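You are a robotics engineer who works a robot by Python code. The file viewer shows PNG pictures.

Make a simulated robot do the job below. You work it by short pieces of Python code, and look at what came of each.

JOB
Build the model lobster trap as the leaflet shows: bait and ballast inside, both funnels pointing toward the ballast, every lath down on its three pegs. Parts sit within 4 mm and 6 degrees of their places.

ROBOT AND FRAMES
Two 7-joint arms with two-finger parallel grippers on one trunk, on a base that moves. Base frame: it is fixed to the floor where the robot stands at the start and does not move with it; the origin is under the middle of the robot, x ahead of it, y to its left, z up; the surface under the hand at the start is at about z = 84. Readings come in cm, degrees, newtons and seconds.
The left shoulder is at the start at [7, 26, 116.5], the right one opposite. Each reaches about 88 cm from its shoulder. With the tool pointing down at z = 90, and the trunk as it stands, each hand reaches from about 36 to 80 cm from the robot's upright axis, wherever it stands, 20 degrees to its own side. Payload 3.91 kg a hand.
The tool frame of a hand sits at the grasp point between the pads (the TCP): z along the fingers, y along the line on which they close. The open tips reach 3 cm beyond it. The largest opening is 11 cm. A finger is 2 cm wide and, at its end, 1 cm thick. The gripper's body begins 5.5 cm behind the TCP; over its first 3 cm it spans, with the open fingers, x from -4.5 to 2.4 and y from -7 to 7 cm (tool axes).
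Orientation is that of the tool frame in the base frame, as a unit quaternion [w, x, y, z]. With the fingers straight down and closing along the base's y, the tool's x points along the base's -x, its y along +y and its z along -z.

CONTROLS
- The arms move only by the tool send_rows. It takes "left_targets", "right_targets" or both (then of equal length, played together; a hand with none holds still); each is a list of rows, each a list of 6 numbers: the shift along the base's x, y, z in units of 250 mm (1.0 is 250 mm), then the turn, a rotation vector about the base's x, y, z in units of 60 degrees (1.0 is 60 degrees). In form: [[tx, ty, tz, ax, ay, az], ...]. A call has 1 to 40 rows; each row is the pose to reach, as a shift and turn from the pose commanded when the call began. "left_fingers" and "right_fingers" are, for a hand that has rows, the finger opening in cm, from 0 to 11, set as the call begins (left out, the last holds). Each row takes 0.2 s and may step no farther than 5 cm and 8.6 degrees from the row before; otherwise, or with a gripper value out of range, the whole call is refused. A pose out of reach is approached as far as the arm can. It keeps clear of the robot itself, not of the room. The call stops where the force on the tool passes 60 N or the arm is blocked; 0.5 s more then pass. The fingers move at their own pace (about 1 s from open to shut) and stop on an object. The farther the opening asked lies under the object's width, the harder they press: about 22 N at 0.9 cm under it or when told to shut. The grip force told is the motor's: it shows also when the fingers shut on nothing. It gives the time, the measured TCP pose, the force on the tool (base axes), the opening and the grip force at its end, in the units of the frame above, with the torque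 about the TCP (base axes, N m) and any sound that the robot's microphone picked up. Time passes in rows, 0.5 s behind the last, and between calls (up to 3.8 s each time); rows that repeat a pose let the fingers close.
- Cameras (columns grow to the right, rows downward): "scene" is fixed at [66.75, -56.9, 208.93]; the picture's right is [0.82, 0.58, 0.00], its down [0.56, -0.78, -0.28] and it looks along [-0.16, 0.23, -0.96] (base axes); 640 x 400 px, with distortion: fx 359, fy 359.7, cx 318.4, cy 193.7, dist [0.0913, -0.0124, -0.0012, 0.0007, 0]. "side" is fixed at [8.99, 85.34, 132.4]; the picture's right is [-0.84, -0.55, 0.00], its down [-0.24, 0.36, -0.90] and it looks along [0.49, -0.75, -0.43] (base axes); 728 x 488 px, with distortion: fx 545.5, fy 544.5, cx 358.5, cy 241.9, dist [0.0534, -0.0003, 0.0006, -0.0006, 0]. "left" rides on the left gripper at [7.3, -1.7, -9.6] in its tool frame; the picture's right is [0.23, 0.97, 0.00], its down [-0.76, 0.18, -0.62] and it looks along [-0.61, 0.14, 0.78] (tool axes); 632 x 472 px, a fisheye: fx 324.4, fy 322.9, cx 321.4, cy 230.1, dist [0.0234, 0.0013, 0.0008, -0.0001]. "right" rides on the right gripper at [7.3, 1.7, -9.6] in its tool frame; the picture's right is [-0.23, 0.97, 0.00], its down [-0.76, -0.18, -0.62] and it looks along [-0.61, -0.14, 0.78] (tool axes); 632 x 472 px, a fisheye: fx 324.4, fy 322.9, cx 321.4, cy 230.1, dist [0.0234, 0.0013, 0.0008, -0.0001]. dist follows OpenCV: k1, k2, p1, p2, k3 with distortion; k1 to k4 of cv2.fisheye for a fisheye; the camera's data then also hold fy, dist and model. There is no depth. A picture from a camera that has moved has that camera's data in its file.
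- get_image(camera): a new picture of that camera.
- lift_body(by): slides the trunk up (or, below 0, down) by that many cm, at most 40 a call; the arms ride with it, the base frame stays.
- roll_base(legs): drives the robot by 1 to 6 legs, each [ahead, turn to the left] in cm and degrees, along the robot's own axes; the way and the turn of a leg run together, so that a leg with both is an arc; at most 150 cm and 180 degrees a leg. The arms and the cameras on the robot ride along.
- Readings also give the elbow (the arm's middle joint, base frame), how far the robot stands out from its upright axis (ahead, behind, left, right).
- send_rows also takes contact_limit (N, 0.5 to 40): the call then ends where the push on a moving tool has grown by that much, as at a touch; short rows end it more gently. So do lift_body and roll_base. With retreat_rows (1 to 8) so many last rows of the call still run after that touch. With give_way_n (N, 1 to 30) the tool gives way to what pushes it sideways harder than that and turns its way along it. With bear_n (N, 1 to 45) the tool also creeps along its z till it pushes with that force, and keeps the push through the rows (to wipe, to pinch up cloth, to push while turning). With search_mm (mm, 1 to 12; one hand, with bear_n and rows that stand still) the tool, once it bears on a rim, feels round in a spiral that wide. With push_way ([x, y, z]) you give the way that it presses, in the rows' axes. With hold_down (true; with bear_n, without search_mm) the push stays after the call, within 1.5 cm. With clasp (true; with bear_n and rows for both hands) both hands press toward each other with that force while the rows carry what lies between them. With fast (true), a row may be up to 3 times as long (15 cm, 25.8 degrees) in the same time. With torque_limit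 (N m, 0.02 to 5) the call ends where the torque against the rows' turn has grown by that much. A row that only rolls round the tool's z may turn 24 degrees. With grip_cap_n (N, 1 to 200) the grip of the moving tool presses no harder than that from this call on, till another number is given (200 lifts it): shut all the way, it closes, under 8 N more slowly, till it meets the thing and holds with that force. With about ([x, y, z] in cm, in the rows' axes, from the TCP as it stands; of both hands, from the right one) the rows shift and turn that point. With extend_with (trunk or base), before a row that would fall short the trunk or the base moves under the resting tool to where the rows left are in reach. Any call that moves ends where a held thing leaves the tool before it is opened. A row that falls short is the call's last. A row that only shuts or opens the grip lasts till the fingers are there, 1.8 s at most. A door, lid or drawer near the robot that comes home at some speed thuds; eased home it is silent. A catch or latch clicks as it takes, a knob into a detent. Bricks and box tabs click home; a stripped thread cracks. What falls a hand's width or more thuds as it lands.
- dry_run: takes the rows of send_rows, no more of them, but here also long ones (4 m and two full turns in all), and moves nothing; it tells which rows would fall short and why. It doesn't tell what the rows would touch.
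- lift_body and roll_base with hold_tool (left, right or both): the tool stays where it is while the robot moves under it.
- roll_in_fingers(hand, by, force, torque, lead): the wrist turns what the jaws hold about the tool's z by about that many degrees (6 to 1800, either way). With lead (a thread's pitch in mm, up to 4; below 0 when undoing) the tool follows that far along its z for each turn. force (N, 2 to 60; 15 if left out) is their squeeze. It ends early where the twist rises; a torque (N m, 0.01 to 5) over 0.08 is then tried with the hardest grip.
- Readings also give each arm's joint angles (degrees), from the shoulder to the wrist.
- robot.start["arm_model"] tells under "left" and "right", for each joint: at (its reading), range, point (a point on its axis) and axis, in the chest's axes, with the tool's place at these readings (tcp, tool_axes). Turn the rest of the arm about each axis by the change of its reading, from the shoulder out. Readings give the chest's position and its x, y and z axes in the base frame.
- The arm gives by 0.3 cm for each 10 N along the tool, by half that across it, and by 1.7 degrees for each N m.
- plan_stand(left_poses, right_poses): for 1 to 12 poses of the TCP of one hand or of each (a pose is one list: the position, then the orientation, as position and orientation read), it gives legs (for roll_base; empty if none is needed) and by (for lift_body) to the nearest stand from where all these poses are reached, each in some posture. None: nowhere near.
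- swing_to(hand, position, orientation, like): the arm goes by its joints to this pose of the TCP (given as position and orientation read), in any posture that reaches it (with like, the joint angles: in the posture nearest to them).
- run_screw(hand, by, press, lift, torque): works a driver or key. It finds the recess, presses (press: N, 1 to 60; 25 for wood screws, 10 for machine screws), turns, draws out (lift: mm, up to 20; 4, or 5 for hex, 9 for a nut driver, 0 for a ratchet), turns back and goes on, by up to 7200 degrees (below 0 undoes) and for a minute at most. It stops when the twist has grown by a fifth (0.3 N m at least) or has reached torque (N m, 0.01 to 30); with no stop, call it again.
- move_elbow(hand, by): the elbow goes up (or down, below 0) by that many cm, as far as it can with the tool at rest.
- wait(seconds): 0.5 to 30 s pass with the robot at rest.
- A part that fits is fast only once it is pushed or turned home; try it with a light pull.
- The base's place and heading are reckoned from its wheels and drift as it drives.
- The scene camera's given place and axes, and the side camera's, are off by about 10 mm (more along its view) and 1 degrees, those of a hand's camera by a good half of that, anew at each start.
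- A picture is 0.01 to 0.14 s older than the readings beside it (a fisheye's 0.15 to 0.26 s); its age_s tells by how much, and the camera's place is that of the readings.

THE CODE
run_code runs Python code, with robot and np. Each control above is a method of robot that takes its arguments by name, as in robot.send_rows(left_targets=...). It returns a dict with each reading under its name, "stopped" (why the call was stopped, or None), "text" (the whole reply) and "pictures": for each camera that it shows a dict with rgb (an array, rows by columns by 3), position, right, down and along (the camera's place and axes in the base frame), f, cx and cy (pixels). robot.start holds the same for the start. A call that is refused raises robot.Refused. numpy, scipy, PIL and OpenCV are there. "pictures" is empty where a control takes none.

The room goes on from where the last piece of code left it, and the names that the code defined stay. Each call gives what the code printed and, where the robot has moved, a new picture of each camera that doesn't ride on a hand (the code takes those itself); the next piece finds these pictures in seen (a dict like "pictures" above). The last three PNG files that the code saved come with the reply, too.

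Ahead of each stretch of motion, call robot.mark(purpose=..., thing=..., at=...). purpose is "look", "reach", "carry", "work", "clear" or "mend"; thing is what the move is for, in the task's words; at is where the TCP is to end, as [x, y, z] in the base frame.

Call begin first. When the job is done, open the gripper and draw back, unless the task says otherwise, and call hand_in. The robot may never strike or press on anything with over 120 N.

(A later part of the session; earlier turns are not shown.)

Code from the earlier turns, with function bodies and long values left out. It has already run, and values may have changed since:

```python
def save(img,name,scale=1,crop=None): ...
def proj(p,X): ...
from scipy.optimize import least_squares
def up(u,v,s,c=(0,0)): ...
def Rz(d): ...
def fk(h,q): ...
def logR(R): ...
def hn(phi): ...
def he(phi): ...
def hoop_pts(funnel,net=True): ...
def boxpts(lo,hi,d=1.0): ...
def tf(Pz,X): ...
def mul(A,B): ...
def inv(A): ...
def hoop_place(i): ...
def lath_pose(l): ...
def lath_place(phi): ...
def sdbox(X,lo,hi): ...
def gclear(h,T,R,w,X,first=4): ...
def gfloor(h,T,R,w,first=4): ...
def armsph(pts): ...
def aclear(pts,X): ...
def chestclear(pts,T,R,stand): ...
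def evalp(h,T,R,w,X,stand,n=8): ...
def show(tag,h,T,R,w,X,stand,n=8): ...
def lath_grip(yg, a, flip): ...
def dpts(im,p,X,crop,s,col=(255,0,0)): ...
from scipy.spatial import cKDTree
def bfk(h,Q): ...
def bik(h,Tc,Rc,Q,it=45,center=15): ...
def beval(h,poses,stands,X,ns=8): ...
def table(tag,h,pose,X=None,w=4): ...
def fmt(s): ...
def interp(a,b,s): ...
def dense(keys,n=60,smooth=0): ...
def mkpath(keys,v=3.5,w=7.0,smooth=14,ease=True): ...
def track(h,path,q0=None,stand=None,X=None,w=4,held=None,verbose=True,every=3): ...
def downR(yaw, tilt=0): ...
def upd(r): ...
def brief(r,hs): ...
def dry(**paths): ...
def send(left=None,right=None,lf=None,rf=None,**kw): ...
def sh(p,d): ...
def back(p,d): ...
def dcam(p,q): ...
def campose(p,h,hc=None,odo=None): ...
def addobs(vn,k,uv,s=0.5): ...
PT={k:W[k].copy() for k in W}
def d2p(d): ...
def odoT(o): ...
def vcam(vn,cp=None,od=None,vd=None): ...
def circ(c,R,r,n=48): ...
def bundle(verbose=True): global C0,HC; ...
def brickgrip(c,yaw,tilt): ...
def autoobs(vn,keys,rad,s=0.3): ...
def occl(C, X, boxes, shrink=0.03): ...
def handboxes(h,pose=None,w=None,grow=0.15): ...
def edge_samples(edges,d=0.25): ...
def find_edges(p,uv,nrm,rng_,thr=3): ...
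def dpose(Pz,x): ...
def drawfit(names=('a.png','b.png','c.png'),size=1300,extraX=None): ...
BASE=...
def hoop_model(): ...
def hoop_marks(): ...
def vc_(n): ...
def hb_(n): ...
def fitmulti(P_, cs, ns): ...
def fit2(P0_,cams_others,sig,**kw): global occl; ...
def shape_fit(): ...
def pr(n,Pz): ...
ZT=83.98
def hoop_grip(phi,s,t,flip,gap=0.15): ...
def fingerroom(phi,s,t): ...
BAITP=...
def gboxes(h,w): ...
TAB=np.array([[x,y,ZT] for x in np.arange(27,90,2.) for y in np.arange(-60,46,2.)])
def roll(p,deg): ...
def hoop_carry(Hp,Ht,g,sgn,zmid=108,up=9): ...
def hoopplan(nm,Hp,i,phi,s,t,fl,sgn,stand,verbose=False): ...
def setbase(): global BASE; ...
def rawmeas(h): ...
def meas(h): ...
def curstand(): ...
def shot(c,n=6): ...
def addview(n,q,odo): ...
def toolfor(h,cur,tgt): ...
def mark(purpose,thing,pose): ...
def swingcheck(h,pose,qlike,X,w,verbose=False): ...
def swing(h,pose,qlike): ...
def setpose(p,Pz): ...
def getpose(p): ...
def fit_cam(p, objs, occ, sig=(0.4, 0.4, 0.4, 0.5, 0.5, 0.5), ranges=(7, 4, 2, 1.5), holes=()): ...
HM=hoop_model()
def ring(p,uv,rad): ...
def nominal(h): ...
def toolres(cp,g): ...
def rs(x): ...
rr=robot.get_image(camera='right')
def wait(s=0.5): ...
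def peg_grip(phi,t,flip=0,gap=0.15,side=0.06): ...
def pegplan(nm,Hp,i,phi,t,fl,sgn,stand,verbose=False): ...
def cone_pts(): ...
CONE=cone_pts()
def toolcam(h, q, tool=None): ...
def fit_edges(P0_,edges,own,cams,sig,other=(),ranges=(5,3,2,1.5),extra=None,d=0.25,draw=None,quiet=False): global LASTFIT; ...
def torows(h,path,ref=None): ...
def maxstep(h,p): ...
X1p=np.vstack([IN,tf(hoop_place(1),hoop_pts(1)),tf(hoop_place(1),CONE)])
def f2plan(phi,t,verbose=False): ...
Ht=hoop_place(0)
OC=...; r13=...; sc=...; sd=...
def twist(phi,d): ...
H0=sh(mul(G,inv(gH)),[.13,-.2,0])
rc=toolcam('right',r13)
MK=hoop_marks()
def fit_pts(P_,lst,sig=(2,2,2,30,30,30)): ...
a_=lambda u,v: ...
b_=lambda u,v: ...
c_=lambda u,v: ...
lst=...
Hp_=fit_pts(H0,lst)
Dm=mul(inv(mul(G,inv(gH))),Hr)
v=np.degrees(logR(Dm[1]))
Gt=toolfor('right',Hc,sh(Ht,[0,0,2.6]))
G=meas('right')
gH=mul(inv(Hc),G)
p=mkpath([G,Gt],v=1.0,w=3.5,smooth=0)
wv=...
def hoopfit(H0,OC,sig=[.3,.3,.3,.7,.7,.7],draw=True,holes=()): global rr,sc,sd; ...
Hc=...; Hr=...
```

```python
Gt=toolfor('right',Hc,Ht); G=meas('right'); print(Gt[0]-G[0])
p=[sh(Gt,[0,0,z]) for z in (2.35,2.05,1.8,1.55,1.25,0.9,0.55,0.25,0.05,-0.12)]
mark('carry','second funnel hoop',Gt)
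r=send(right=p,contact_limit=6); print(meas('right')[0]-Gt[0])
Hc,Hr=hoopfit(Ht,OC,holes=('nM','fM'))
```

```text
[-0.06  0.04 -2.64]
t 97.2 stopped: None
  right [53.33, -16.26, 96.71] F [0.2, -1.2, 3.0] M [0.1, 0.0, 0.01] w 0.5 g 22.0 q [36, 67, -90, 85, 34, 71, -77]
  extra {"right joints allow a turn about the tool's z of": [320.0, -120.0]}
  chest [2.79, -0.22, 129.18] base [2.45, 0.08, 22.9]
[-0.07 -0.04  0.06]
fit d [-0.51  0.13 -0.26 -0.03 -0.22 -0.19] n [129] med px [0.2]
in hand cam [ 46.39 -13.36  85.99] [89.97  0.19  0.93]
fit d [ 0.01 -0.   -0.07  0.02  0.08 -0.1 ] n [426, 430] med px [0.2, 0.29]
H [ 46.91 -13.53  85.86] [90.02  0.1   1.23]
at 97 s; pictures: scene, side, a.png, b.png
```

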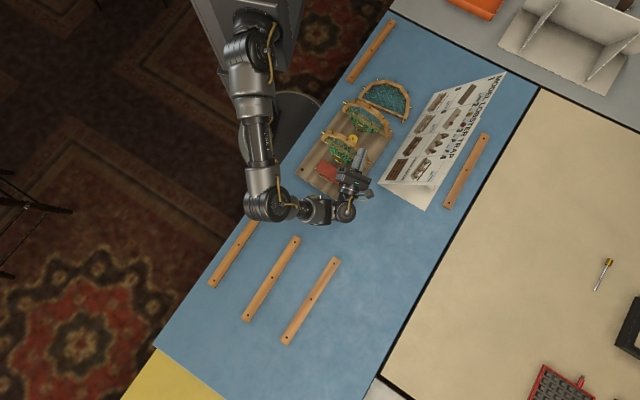

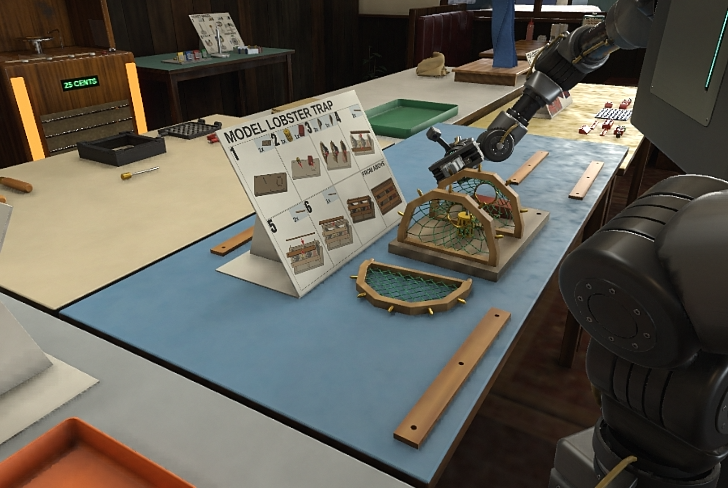

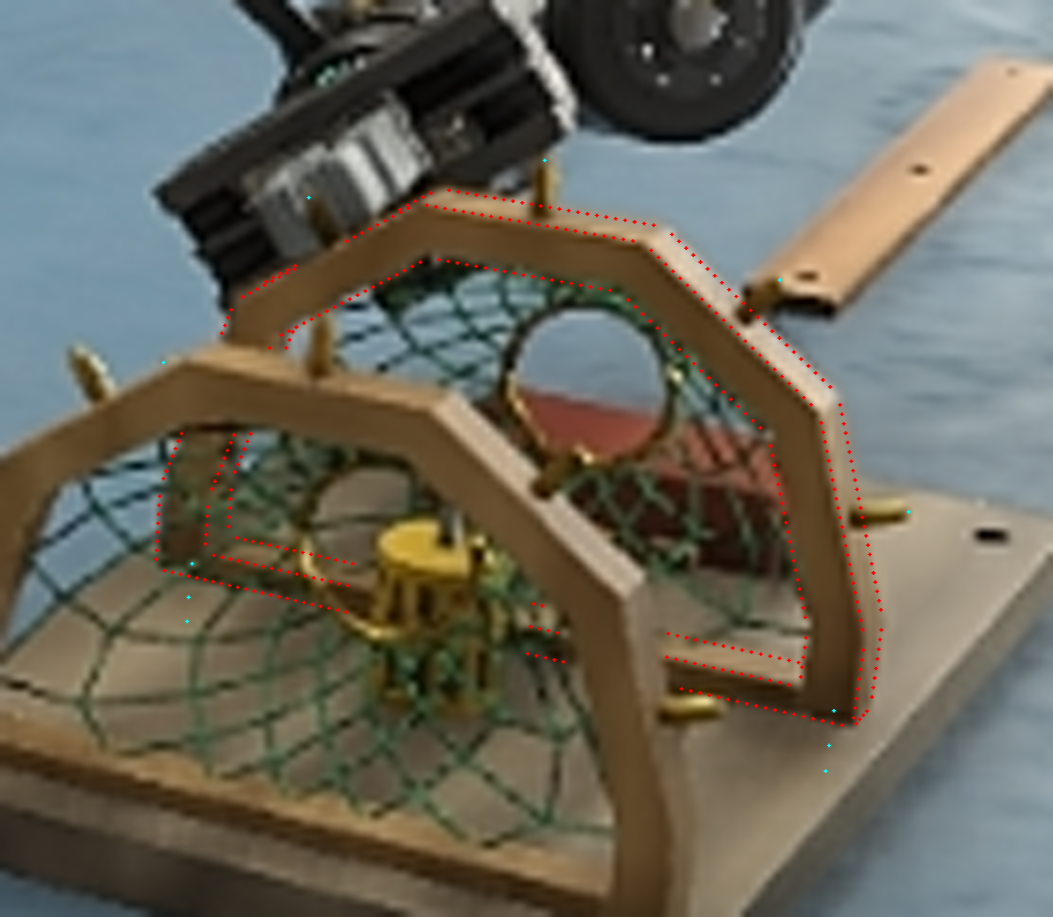

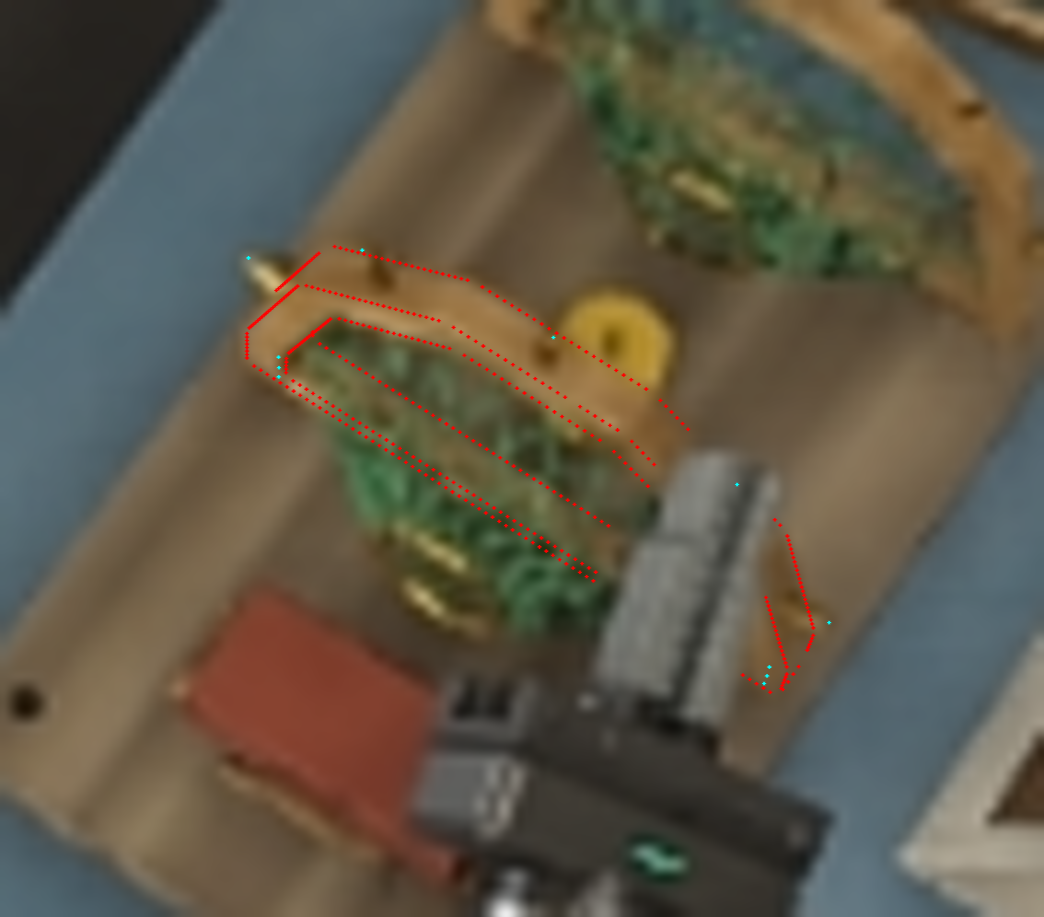

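```python
X2p=np.vstack([X1p,tf(hoop_place(0),hoop_pts(1)),tf(hoop_place(0),CONE)])
NN=(np.array([48.07,8.86,ZT+.75]),Rz(9.25)); G=meas('right'); n36=hoop_place(0)[1]@hn(36)
def carryN(a,b):
    return [a,sh(a,[0,0,3]),(a[0]+[1,0,15],interp(a,b,0.03)[1]),(np.array([50,8,107.5]),interp(a,b,0.10)[1]),(np.array([51,-15,108.]),interp(a,b,0.35)[1]),(np.array([49,-28.5,107.]),interp(a,b,0.8)[1]),sh(b,[0.3,-0.3,6]),sh(b,[0,0,2.8])]
for t in (5,0):
    gN=peg_grip(0,t,0,gap=0.2,side=0); A3=mul(NN,gN); nN=NN[1]@hn(0); b=mul(hoop_place(-1),gN)
    k1=[G,sh(G,0.9*n36),sh(G,3*n36+[0,-0.5,1]),(np.array([54,-11,107.]),interp(G,A3,0.3)[1]),(np.array([51,7,107.]),interp(G,A3,0.8)[1]),sh(A3,[1,0,11]),sh(A3,0.45*nN+[0,0,2.4])]
    p1=mkpath(k1,v=3.5,w=7.5,smooth=8)
    q,wv=track('right',p1+[A3],X=np.vstack([X2p,tf(NN,hoop_pts(0))]),w=2,verbose=t==5); print(wv,[round(min(gclear('right',T,R,2,X2p,0)[:4]),1) for T,R in p1])
    p2=mkpath(carryN(A3,b),v=3.5,w=7,smooth=10)
    q,wv=track('right',p2+[b],q,X=X2p,w=.5,held=tf(inv(gN),hoop_pts(0)),verbose=t==5,every=2); print(wv)
    dry(right=mkpath(k1,v=8,w=16,smooth=8,ease=False)+[A3]+mkpath(carryN(A3,b),v=8,w=16,smooth=10,ease=False)+[b])
```

```text
0 [ 54.2 -15.8  98.1] [ 37  68 -88  86  33  71 -76] e0.0 m44 arm5.2 grip4.6 chest32.9 held99.0 [ 42. -48. 116.]
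   3 [ 54.5 -13.2 104.1] [ 66  77 -99 103  -7  56 -97] e0.0 m41 arm14.8 grip7.2 chest30.6 held99.0 [ 44. -50. 124.]
   6 [ 53.6  -8.3 107. ] [ 78  73 -90 114 -37  36 -99] e0.0 m30 arm14.9 grip9.0 chest28.3 held99.0 [ 46. -48. 126.]
   9 [ 52.3  -1.  107. ] [ 87  56 -88 118 -56  18 -89] e0.0 m26 arm17.8 grip12.5 chest26.9 held99.0 [ 53. -39. 128.]
  12 [ 51.1   6.3 106.9] [100  33 -98 114 -66  11 -77] e0.0 m18 arm21.6 grip12.7 chest27.9 held99.0 [ 57. -24. 134.]
  15 [ 48.9  14.9 102.4] [ 102    9 -109  101  -66   10  -72] e0.0 m18 arm20.8 grip12.8 chest27.0 held99.0 [ 55.  -9. 136.]
  18 [46.7 22.  96.3] [  97  -11 -117   79  -68   13  -75] e0.0 m12 arm22.8 grip15.8 chest25.9 held99.0 [ 49.   3. 132.]
  21 [45.9 22.4 89.7] [  87  -13 -117   72  -69    6  -79] e0.0 m10 arm18.1 grip9.8 chest25.7 held99.0 [ 48.   3. 126.]
  22 [45.9 21.9 87.3] [  84  -13 -117   70  -69    4  -81] e0.0 m10 arm15.7 grip7.3 chest25.6 held99.0 [ 48.   3. 124.]
[ 0.  10.1  5.2  4.6 25.6 99. ] [0.4, 2.8, 3.9, 5.2, 6.8, 8.3, 9.4, 8.0, 6.9, 6.1, 5.9, 6.5, 7.6, 8.9, 10.5, 12.7, 15.3, 16.0, 15.1, 13.8, 13.3, 13.2]
   0 [45.9 21.9 89. ] [  86  -12 -115   72  -70    4  -80] e0.0 m11 arm18.5 grip12.8 chest25.8 held3.1 [ 48.   3. 125.]
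   2 [46.4 21.9 95.8] [  94   -9 -113   80  -71    9  -76] e0.0 m13 arm22.3 grip15.8 chest26.2 held4.7 [ 50.   2. 131.]
   4 [ 47.1  20.9 102.3] [ 103   -6 -112   88  -69   15  -72] e0.0 m15 arm25.3 grip18.3 chest25.9 held4.7 [ 50.  -0. 137.]
   6 [ 48.5  14.8 104.9] [ 108    6 -112  103  -66   12  -69] e0.0 m18 arm23.3 grip14.9 chest25.7 held1.5 [ 53.  -7. 140.]
   8 [ 49.8   8.5 107.2] [ 111   18 -111  115  -65   10  -69] e0.0 m19 arm22.7 grip13.7 chest25.6 held4.5 [ 55. -15. 141.]
  10 [ 50.3   1.7 107.6] [ 111   33 -110  126  -63    5  -72] e0.0 m18 arm22.2 grip13.5 chest23.2 held3.2 [ 56. -25. 140.]
  12 [ 50.6  -5.1 107.8] [ 109   50 -108  134  -63    3  -80] e0.0 m10 arm21.9 grip13.1 chest22.5 held2.4 [ 54. -36. 137.]
  14 [ 50.9 -11.9 107.9] [ 107   68 -104  137  -63    6  -93] e0.0 m7 arm21.9 grip13.0 chest22.6 held3.7 [ 48. -46. 133.]
  16 [ 50.6 -17.8 107.8] [  99   87  -98  134  -57   14 -111] e0.0 m10 arm23.5 grip15.0 chest24.2 held6.0 [ 39. -54. 130.]
  18 [ 49.9 -22.3 107.5] [  89   99  -97  128  -45   26 -125] e0.0 m16 arm26.0 grip17.5 chest26.4 held6.8 [ 32. -57. 129.]
  20 [ 49.2 -26.9 107.1] [  80  106 -101  120  -30   42 -134] e0.0 m24 arm26.8 grip19.4 chest29.2 held6.4 [ 27. -58. 130.]
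  22 [ 48.3 -29.4 106.1] [  74  106 -112  113   -7   56 -134] e0.0 m31 arm21.6 grip18.3 chest30.8 held5.0 [ 27. -58. 130.]
  24 [ 47.3 -30.2 102.9] [  67   99 -126  105   26   63 -124] e0.0 m21 arm15.4 grip14.5 chest31.4 held2.0 [ 31. -57. 129.]
  26 [ 47.2 -30.1  99.1] [  49   91 -121   99   44   62 -118] e0.0 m26 arm11.6 grip11.2 chest32.2 held0.1 [ 35. -56. 127.]
[ 0.   7.5 11.6 11.2 22.3  0.1]
DRY every row is in reach
[ 0.  14.9  5.2  4.6 26.2 99. ] [0.4, 2.8, 4.1, 5.5, 7.2, 8.7, 8.8, 7.4, 6.5, 5.9, 6.3, 7.4, 8.8, 10.3, 12.5, 14.8, 16.0, 15.1, 13.8, 13.3, 13.2]
[ 0.   8.1  9.6 10.3 22.4  0.1]
DRY right hand would fall short: row 22 (row 22: joint 3, 7 at its end (1 is at the shoulder); short by 1.4 cm and 0.0 degrees; another posture of the arm reaches the last pose; with extend_with the robot looks for a place from which the rows are in reach)
at 97 s; pictures: scene, side
```

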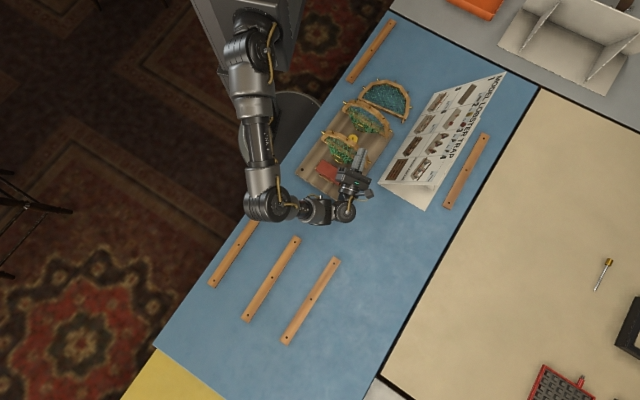

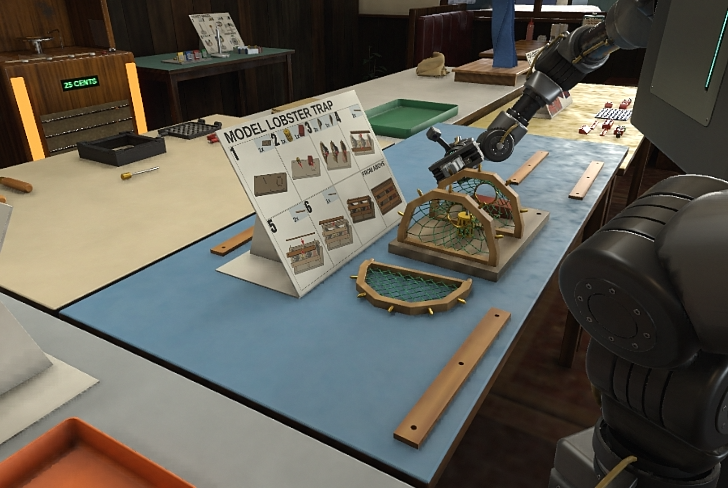

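```python
gN=peg_grip(0,5,0,gap=0.2,side=0); A3=mul(NN,gN)
k1=[G,sh(G,0.9*n36),sh(G,3*n36+[0,-0.5,1]),(np.array([54,-11,107.]),interp(G,A3,0.3)[1]),(np.array([51,7,107.]),interp(G,A3,0.8)[1]),sh(A3,[1,0.5,11]),sh(A3,0.45*nN+[0,0,2.4])]
p1=mkpath(k1,v=3.5,w=7.5,smooth=8)
mark('clear','second funnel hoop',k1[2]); r=send(right=[sh(G,0.15*n36)],rf=2.0)
mark('reach','flat hoop',A3); r=send(right=p1); wait()
rr=shot('right'); sd=shot('side'); sc=shot('scene')
H2=fit_edges(hoop_place(0),*HM,[sd,sc],[.15,.15,.03,1,.2,.5],OC+handboxes('right'),ranges=(2,2,1.5)); pr('H2',H2)
Nv=fit_edges(sh(NN,[-.3,.25,-.15]),*HM,[toolcam('right',rr)],[.4,.4,.12,.15,.15,.5],handboxes('right'),ranges=(9,6,4,2,1.5)); pr('Nv',Nv)
drawfit(names=('a.png',),extraX=tf(Nv,MK[:5]))
```

```text
t 97.9 stopped: None
  right [53.57, -16.27, 96.76] F [0.4, -0.7, -0.6] M [0.02, -0.03, 0.01] w 2.01 g 0.1 q [36, 67, -90, 85, 34, 71, -76]
  extra {"right joints allow a turn about the tool's z of": [320.0, -120.0]}
  chest [2.83, -0.21, 129.17] base [2.45, 0.08, 22.9]
t 102.7 stopped: None
  right [46.35, 21.95, 89.61] F [0.5, -0.1, 0.1] M [-0.02, 0.0, -0.03] w 2.01 g 0.1 q [91, -15, -124, 74, -63, 11, -75]
  extra {"right joints allow a turn about the tool's z of": [260.0, -110.0]}
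  chest [2.81, -0.16, 129.12] base [2.45, 0.08, 22.9]
fit d [-0.01 -0.02 -0.01 -0.16  0.01 -0.11] n [446, 566] med px [0.19, 0.19]
H2 [ 46.9  -13.59  85.84] [89.84  0.11  1.16]
fit d [ 0.21 -0.19  0.03  0.06 -0.09  0.15] n [178] med px [0.13]
Nv [48.01  8.95 84.61] [ 0.06 -0.09  9.4 ]
at 103 s; pictures: scene, side, a.png
```

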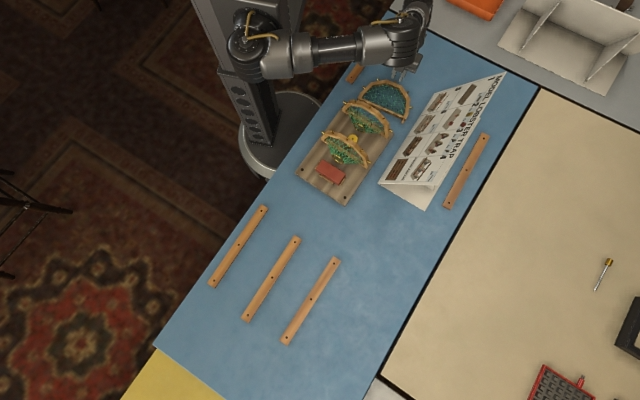

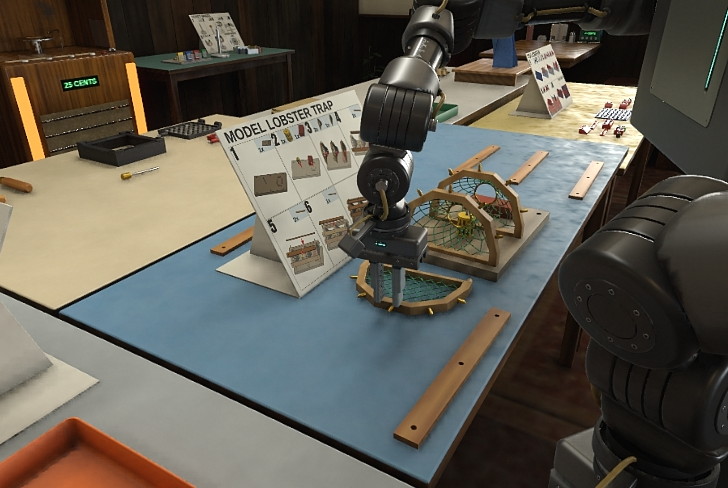

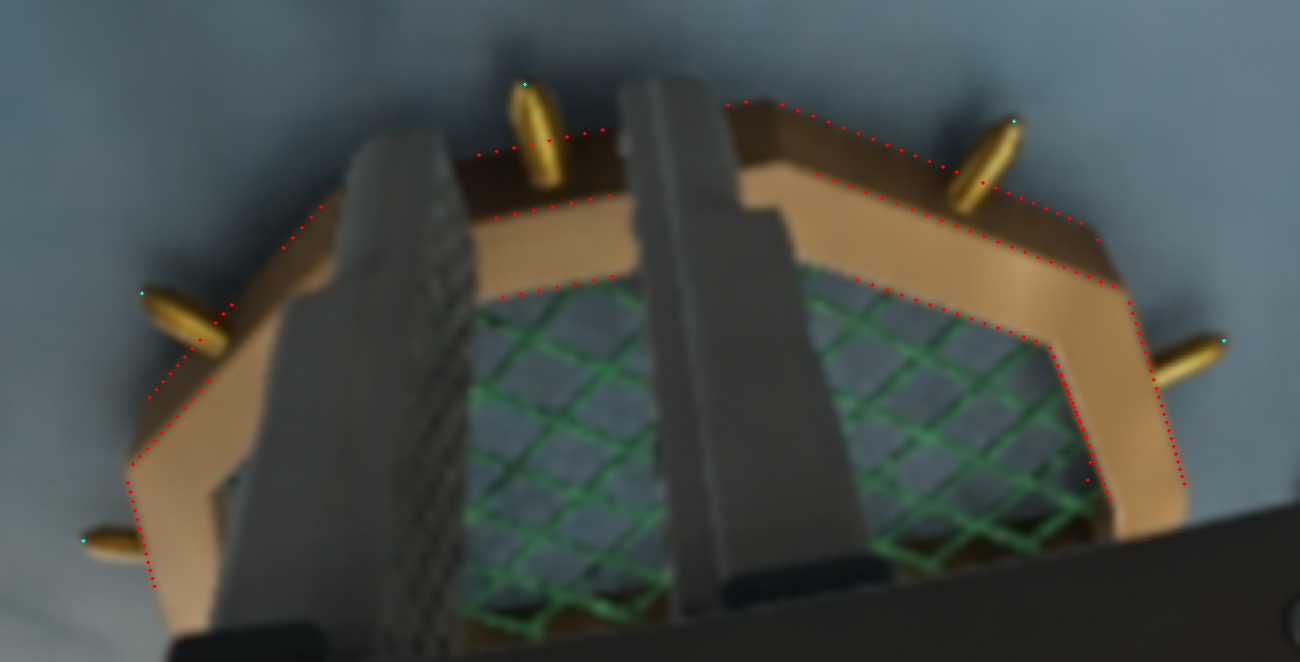

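```python
Nt=(np.r_[Nv[0][:2],84.61],Rz(9.35)); A3=mul(Nt,peg_grip(0,5,0,gap=0.15,side=-0.15)); nN=Nt[1]@hn(0)
p=[sh(A3,a*nN+[0,0,z]) for a,z in [(0.55,1.9),(0.5,1.4),(0.48,0.95),(0.45,0.5),(0.35,0.15),(0.15,0.0),(0,0)]]
r=send(right=p,contact_limit=5); print(meas('right')[0]-A3[0])
if r['stopped'] is None:
    r=send(right=[meas('right')],rf=0); G=meas('right')
    b=mul(hoop_place(-1),gN); mark('carry','flat hoop',b)
    r=send(right=mkpath([G,sh(G,[0,0,3]),sh(G,[0.7,0.5,15])],v=3)); wait(); G=meas('right')
    rr=shot('right'); Hr=fit_edges(mul(G,inv(gN)),*HM,[toolcam('right',rr)],[.3,.3,.3,2,2,2],handboxes('right'),ranges=(6,4,2,1.5)); drawfit(names=('a.png',),extraX=tf(Hr,MK[:5]))
    gH=mul(inv(Hr),G); pr('g',gH); pr('gn',gN)
```

```text
t 105.0 stopped: None
  right [46.09, 21.01, 87.04] F [0.3, 0.0, -0.2] M [-0.01, -0.01, 0.0] w 2.01 g 0.0 q [87, -13, -122, 73, -65, 7, -78]
  extra {"right joints allow a turn about the tool's z of": [260.0, -110.0]}
  chest [2.8, -0.14, 128.67] base [2.45, 0.08, 22.9]
[-0.17 -0.3  -0.05]
t 105.8 stopped: None
  right [46.1, 21.03, 87.02] F [-0.3, -0.1, 0.0] M [-0.03, -0.01, -0.01] w 0.47 g 22.0 q [87, -13, -122, 73, -65, 7, -78]
  extra {'left_mean force': [-0.04, -0.12, 0.27], 'right_mean force': [0.17, -0.15, -0.11], "right joints allow a turn about the tool's z of": [260.0, -110.0]}
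  chest [2.8, -0.12, 128.67] base [2.45, 0.08, 22.9]
t 107.7 stopped: None
  right [46.84, 21.63, 101.97] F [-0.8, 0.1, -0.2] M [0.05, 0.0, -0.02] w 0.47 g 22.1 q [104, -10, -114, 83, -71, 18, -74]
  extra {"right joints allow a turn about the tool's z of": [250.0, -110.0]}
  chest [2.95, -0.09, 129.0] base [2.45, 0.08, 22.9]
fit d [-0.01 -0.18 -0.12  0.78  0.19  0.09] n [160] med px [0.18]
g [ 0.02 13.44  2.47] [179.81   5.78  89.9 ]
gn [ 0.   13.23  2.53] [180.   5.  90.]
at 108 s; pictures: scene, side, a.png
```

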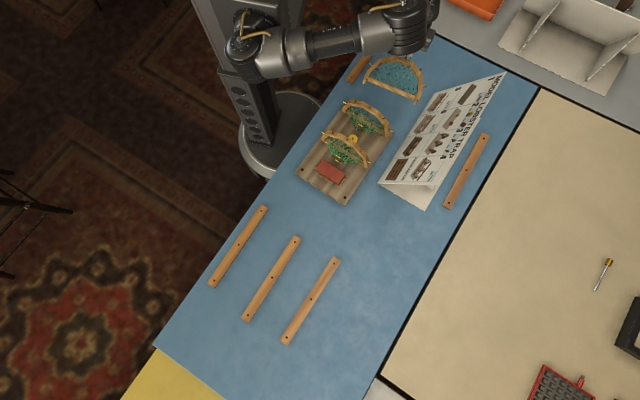

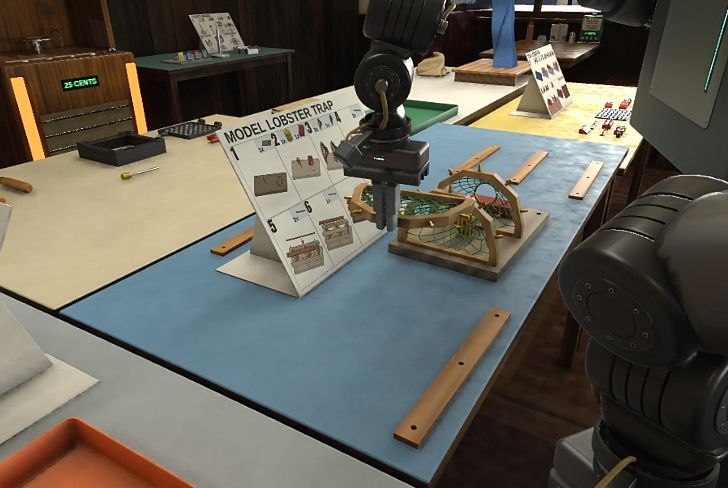

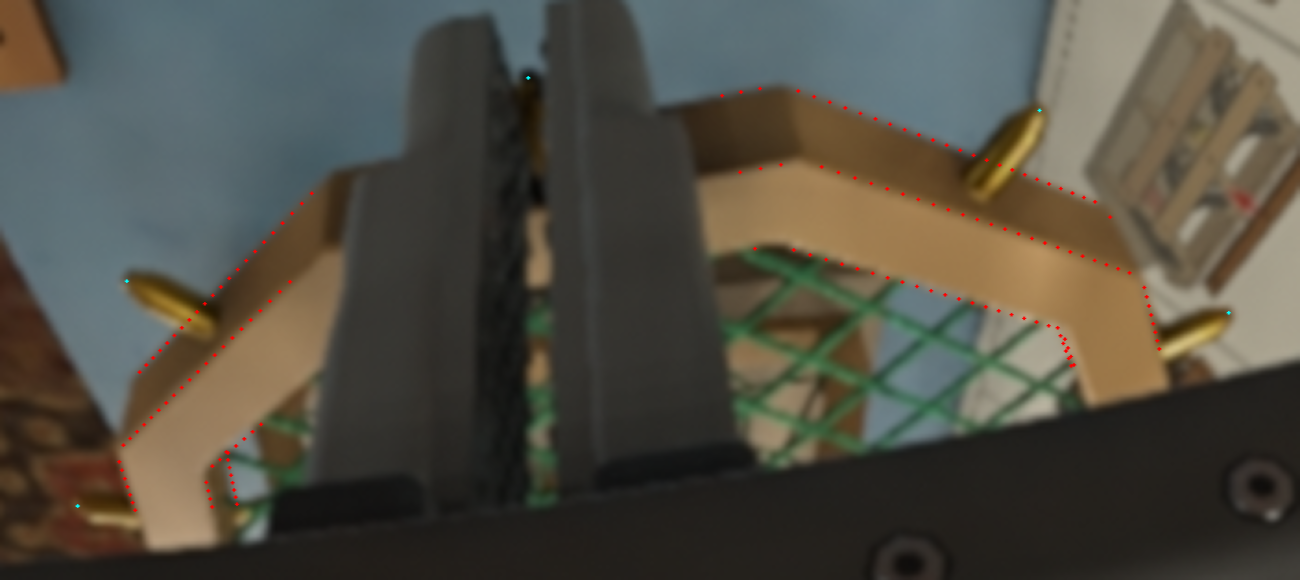

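```python
G=meas('right'); Ht=hoop_place(-1); gH=peg_grip(0,5,0,gap=0.17,side=0.1); b=sh(mul(Ht,gH),[-0.2,0.2,0])
k2=[G,(G[0]+[1,-1,6],interp(G,b,0.02)[1]),(np.array([51,6,109.5]),interp(G,b,0.08)[1]),(np.array([53,-16,109.5]),interp(G,b,0.3)[1]),(np.array([50,-29,108.]),interp(G,b,0.78)[1]),sh(b,[0.3,-0.5,6.5]),sh(b,[0,0,2.8])]
p2=mkpath(k2,v=3.5,w=7,smooth=10); print(len(p2),maxstep('right',p2))
q,wv=track('right',p2,X=X2p,w=.5,held=tf(inv(gH),hoop_pts(0)),every=2); print(wv)
if dry(right=p2+[b]):
    r=send(right=p2); wait(); G=meas('right')
    OC2=OC+[(mul(hoop_place(0),b_[0]),np.array(b_[1])-.1,np.array(b_[2])+.1) for b_ in HM[1]]+[(BASE,(-5,-11.8,0),(5,-7.3,2.5))]
    Hc,Hr=hoopfit(sh(mul(G,inv(gH)),[.2,-.2,0]),OC2,holes=('nR','fR')); pr('target',Ht)
```

```text
24 (np.float64(3.422972095675746), np.float64(6.845944191351477))
   0 [ 46.8  21.9 103.7] [ 107   -9 -114   85  -69   20  -73] e0.0 m14 arm26.5 grip19.5 chest25.0 held6.4 [ 49.   1. 138.]
   2 [ 48.2  18.2 108.3] [ 113   -1 -113   95  -67   22  -70] e0.0 m17 arm27.8 grip20.0 chest24.5 held6.6 [ 50.  -4. 143.]
   4 [ 49.7  11.6 109. ] [ 115   10 -113  108  -65   17  -69] e0.0 m19 arm25.7 grip16.8 chest24.7 held5.5 [ 53. -11. 144.]
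   6 [ 51.1   4.9 109.5] [ 116   23 -113  118  -65   13  -71] e0.0 m19 arm24.5 grip15.5 chest24.8 held6.2 [ 55. -19. 144.]
   8 [ 51.7  -1.9 109.5] [ 115   39 -112  128  -65    9  -76] e0.0 m16 arm24.7 grip16.0 chest23.0 held3.8 [ 55. -29. 141.]
  10 [ 52.3  -8.7 109.5] [ 114   56 -109  133  -66    9  -86] e0.0 m11 arm23.9 grip14.7 chest23.6 held4.8 [ 52. -39. 138.]
  12 [ 52.9 -15.6 109.5] [ 112   73 -105  133  -68   12 -101] e0.0 m11 arm24.7 grip15.8 chest25.1 held6.9 [ 46. -48. 134.]
  14 [ 52.  -20.2 109. ] [ 104   90  -99  130  -61   19 -116] e0.0 m14 arm26.1 grip17.4 chest26.5 held8.7 [ 38. -54. 129.]
  16 [ 51.1 -24.3 108.5] [  93  101  -98  125  -49   31 -128] e0.0 m19 arm28.3 grip19.8 chest28.4 held8.5 [ 31. -57. 128.]
  18 [ 50.1 -28.3 108. ] [  85  107 -102  117  -34   46 -136] e0.0 m27 arm27.4 grip20.9 chest30.8 held7.3 [ 27. -58. 129.]
  20 [ 48.4 -29.8 106.6] [  79  108 -114  112  -11   58 -134] e0.0 m32 arm21.8 grip18.9 chest31.1 held5.5 [ 26. -58. 129.]
  22 [ 47.1 -30.  103. ] [  73  101 -130  106   21   64 -126] e0.0 m17 arm15.5 grip14.5 chest31.1 held1.9 [ 30. -58. 128.]
  23 [ 47.  -29.8 102. ] [  65   98 -127  105   29   63 -124] e0.0 m20 arm14.5 grip13.6 chest31.2 held1.2 [ 32. -57. 128.]
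[ 0.  10.6 14.5 13.6 23.   1.2]
DRY every row is in reach
t 113.5 stopped: None
  right [46.71, -30.52, 102.04] F [0.4, 0.1, -0.8] M [0.01, -0.02, -0.01] w 0.47 g 22.3 q [125, 117, -144, 104, -42, 62, -152]
  extra {"right joints allow a turn about the tool's z of": [330.0, -30.0]}
  chest [2.91, -0.13, 128.97] base [2.45, 0.08, 22.9]
fit d [-0.2  -0.   -0.28  0.6  -0.61  0.28] n [150] med px [0.45]
in hand cam [ 46.88 -27.38  88.72] [90.62 -0.2   0.58]
fit d [ 0.12 -0.16 -0.02  0.11  0.27 -0.11] n [478, 468] med px [0.22, 0.3]
H [ 47.2  -27.63  88.56] [90.12  0.19  1.46]
target [ 47.19 -27.55  85.86] [90.    0.    1.15]
at 114 s; pictures: scene, side, a.png, b.png
```

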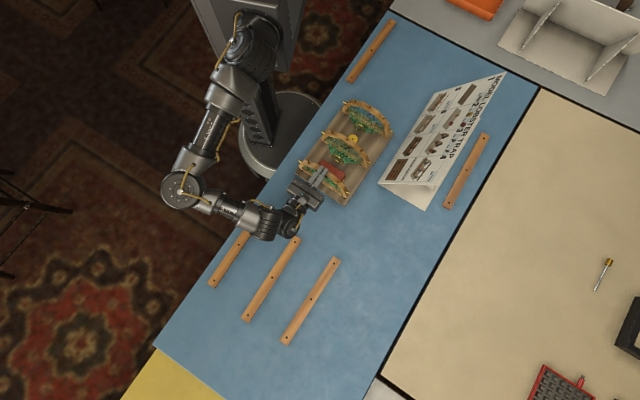

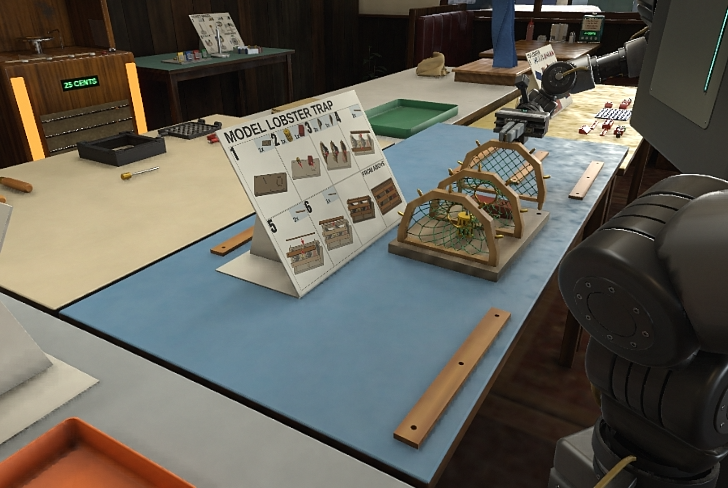

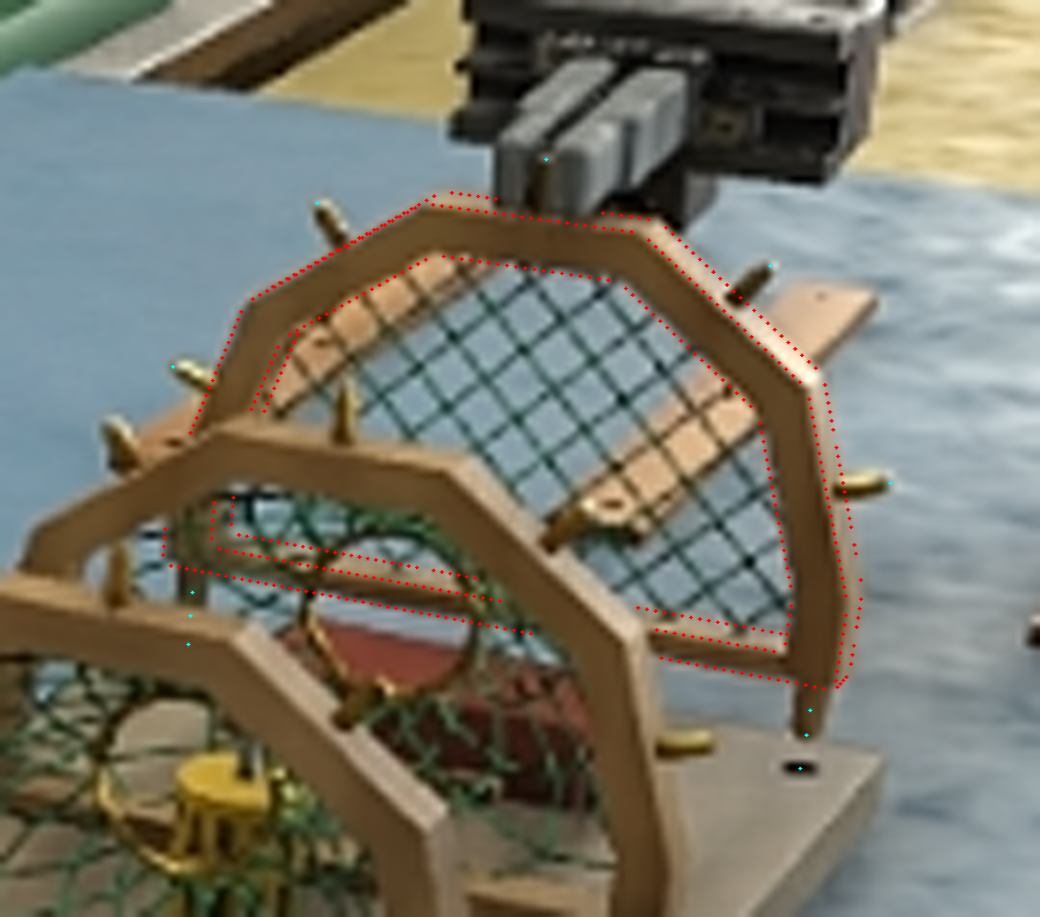

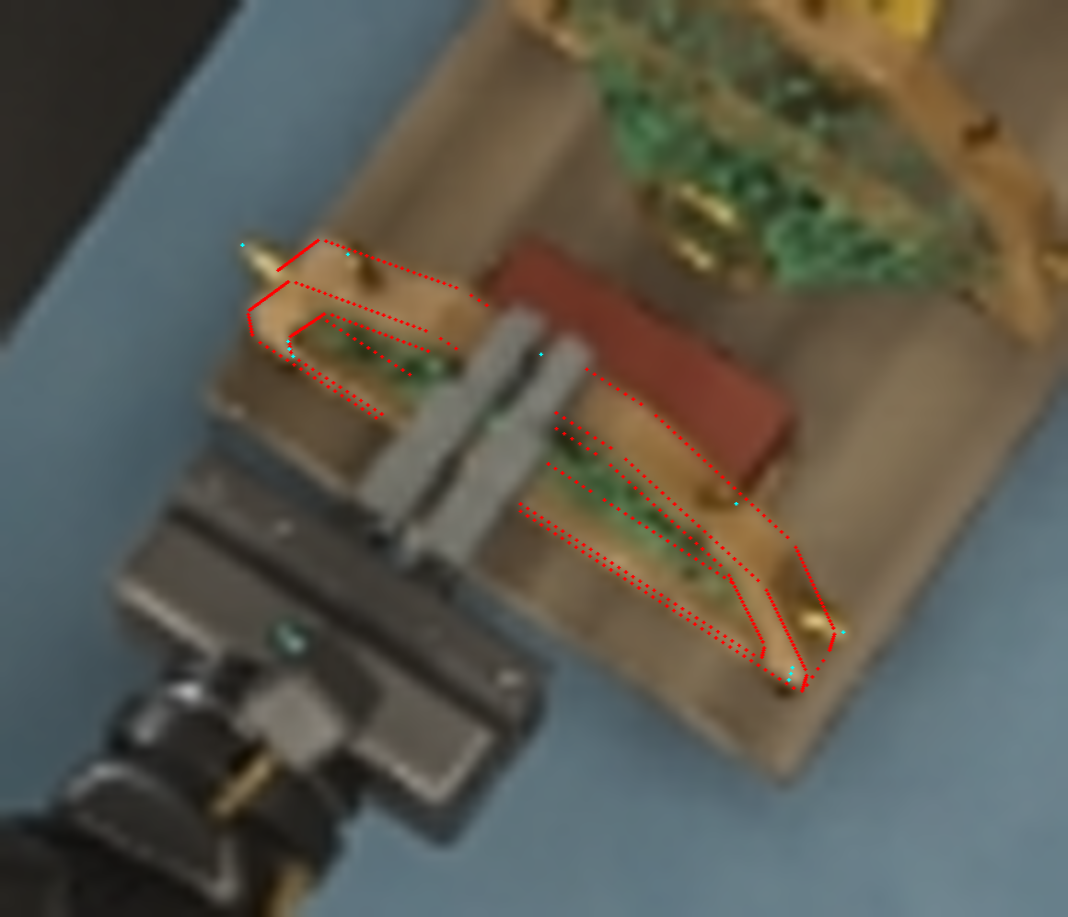

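```python
import inspect
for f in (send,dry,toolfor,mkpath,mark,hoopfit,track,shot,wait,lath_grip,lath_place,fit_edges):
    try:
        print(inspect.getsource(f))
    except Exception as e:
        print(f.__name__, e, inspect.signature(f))
pr(Hc); pr(Ht); pr(meas('right'))
Gt=toolfor('right',Hc,Ht); p=[sh(Gt,[0,0,z]) for z in (2.4,2.1,1.85,1.55,1.25,0.9,0.55,0.25,0.05,-0.12)]
pr(Gt)
print(dry(right=p))
```

```text
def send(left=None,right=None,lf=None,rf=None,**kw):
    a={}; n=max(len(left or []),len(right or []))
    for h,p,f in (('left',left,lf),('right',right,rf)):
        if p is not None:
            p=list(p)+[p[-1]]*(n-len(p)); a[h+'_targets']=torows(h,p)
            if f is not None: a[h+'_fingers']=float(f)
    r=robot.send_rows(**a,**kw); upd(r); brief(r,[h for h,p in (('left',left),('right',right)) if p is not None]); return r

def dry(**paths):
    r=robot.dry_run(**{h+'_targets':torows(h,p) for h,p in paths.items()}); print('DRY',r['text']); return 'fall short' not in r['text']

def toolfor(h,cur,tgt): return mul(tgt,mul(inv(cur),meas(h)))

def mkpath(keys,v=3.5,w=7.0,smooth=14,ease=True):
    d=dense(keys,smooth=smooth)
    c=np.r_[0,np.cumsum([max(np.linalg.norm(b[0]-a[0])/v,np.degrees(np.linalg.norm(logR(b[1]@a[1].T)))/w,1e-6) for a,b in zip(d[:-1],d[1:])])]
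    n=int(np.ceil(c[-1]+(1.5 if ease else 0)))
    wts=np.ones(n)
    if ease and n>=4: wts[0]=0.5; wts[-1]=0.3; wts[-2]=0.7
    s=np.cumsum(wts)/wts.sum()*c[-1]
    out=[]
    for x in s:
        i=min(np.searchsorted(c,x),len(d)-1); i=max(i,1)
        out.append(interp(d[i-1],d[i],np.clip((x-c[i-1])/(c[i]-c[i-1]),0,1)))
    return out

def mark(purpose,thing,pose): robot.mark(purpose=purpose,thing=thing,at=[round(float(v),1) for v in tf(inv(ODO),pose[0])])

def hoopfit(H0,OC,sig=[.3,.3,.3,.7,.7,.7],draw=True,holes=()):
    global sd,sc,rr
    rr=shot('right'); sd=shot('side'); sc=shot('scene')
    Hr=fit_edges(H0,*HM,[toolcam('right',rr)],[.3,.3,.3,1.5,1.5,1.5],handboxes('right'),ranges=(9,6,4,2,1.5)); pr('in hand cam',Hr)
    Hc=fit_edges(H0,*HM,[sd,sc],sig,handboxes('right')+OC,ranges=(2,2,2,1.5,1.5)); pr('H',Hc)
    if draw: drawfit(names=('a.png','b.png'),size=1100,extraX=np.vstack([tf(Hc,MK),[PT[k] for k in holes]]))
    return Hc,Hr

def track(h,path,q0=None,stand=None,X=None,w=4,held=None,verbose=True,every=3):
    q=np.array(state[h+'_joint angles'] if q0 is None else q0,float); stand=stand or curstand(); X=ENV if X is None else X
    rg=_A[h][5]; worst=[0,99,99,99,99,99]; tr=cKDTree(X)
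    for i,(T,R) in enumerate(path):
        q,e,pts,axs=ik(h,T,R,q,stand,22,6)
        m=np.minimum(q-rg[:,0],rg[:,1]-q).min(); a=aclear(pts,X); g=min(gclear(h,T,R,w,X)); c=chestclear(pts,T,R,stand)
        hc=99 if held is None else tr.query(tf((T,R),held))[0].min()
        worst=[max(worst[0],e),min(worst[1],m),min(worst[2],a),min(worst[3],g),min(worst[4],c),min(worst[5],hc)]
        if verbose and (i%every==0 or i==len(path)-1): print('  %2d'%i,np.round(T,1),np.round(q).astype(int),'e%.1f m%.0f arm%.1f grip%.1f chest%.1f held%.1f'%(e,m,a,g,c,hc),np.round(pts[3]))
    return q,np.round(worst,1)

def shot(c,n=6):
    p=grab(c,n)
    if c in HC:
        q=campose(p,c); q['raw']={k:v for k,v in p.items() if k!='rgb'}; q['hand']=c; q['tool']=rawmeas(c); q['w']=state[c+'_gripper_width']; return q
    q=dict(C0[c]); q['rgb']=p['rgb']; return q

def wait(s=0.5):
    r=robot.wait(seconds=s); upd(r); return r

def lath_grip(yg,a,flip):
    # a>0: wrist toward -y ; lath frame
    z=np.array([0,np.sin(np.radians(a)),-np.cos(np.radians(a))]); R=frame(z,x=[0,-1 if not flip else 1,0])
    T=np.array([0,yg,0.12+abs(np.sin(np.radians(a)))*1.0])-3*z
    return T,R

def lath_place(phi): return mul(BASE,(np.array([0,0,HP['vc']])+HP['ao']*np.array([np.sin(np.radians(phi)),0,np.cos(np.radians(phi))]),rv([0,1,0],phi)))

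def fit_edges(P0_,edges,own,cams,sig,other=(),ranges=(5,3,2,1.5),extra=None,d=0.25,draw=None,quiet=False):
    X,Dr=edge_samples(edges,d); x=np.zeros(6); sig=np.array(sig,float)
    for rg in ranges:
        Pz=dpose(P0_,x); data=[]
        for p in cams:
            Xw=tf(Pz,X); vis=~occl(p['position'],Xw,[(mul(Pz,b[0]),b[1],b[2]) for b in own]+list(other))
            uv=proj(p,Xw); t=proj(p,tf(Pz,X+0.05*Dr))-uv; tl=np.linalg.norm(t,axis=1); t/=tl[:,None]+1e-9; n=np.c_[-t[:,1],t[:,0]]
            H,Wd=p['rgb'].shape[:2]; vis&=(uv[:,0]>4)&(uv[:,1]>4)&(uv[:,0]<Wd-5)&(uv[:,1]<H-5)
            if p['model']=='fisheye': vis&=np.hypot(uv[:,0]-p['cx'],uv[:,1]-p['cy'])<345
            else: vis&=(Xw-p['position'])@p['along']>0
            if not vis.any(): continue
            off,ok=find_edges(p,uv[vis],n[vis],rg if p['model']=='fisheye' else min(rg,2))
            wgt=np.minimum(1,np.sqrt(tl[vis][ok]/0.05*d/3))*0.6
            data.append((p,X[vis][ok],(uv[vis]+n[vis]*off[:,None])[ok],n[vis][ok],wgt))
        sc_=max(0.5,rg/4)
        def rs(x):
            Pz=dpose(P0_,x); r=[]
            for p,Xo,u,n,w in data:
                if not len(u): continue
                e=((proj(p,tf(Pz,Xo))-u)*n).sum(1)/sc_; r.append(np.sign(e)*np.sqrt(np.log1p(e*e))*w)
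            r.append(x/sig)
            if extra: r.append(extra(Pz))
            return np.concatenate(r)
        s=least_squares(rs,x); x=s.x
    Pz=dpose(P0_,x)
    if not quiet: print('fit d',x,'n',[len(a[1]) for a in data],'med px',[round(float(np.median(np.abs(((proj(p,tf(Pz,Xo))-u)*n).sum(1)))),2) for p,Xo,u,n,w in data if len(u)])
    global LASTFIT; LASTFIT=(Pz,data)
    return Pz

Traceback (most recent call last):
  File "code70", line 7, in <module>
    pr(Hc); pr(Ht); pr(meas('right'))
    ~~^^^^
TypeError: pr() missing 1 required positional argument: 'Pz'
at 114 s; pictures: none, as the robot has not moved
```

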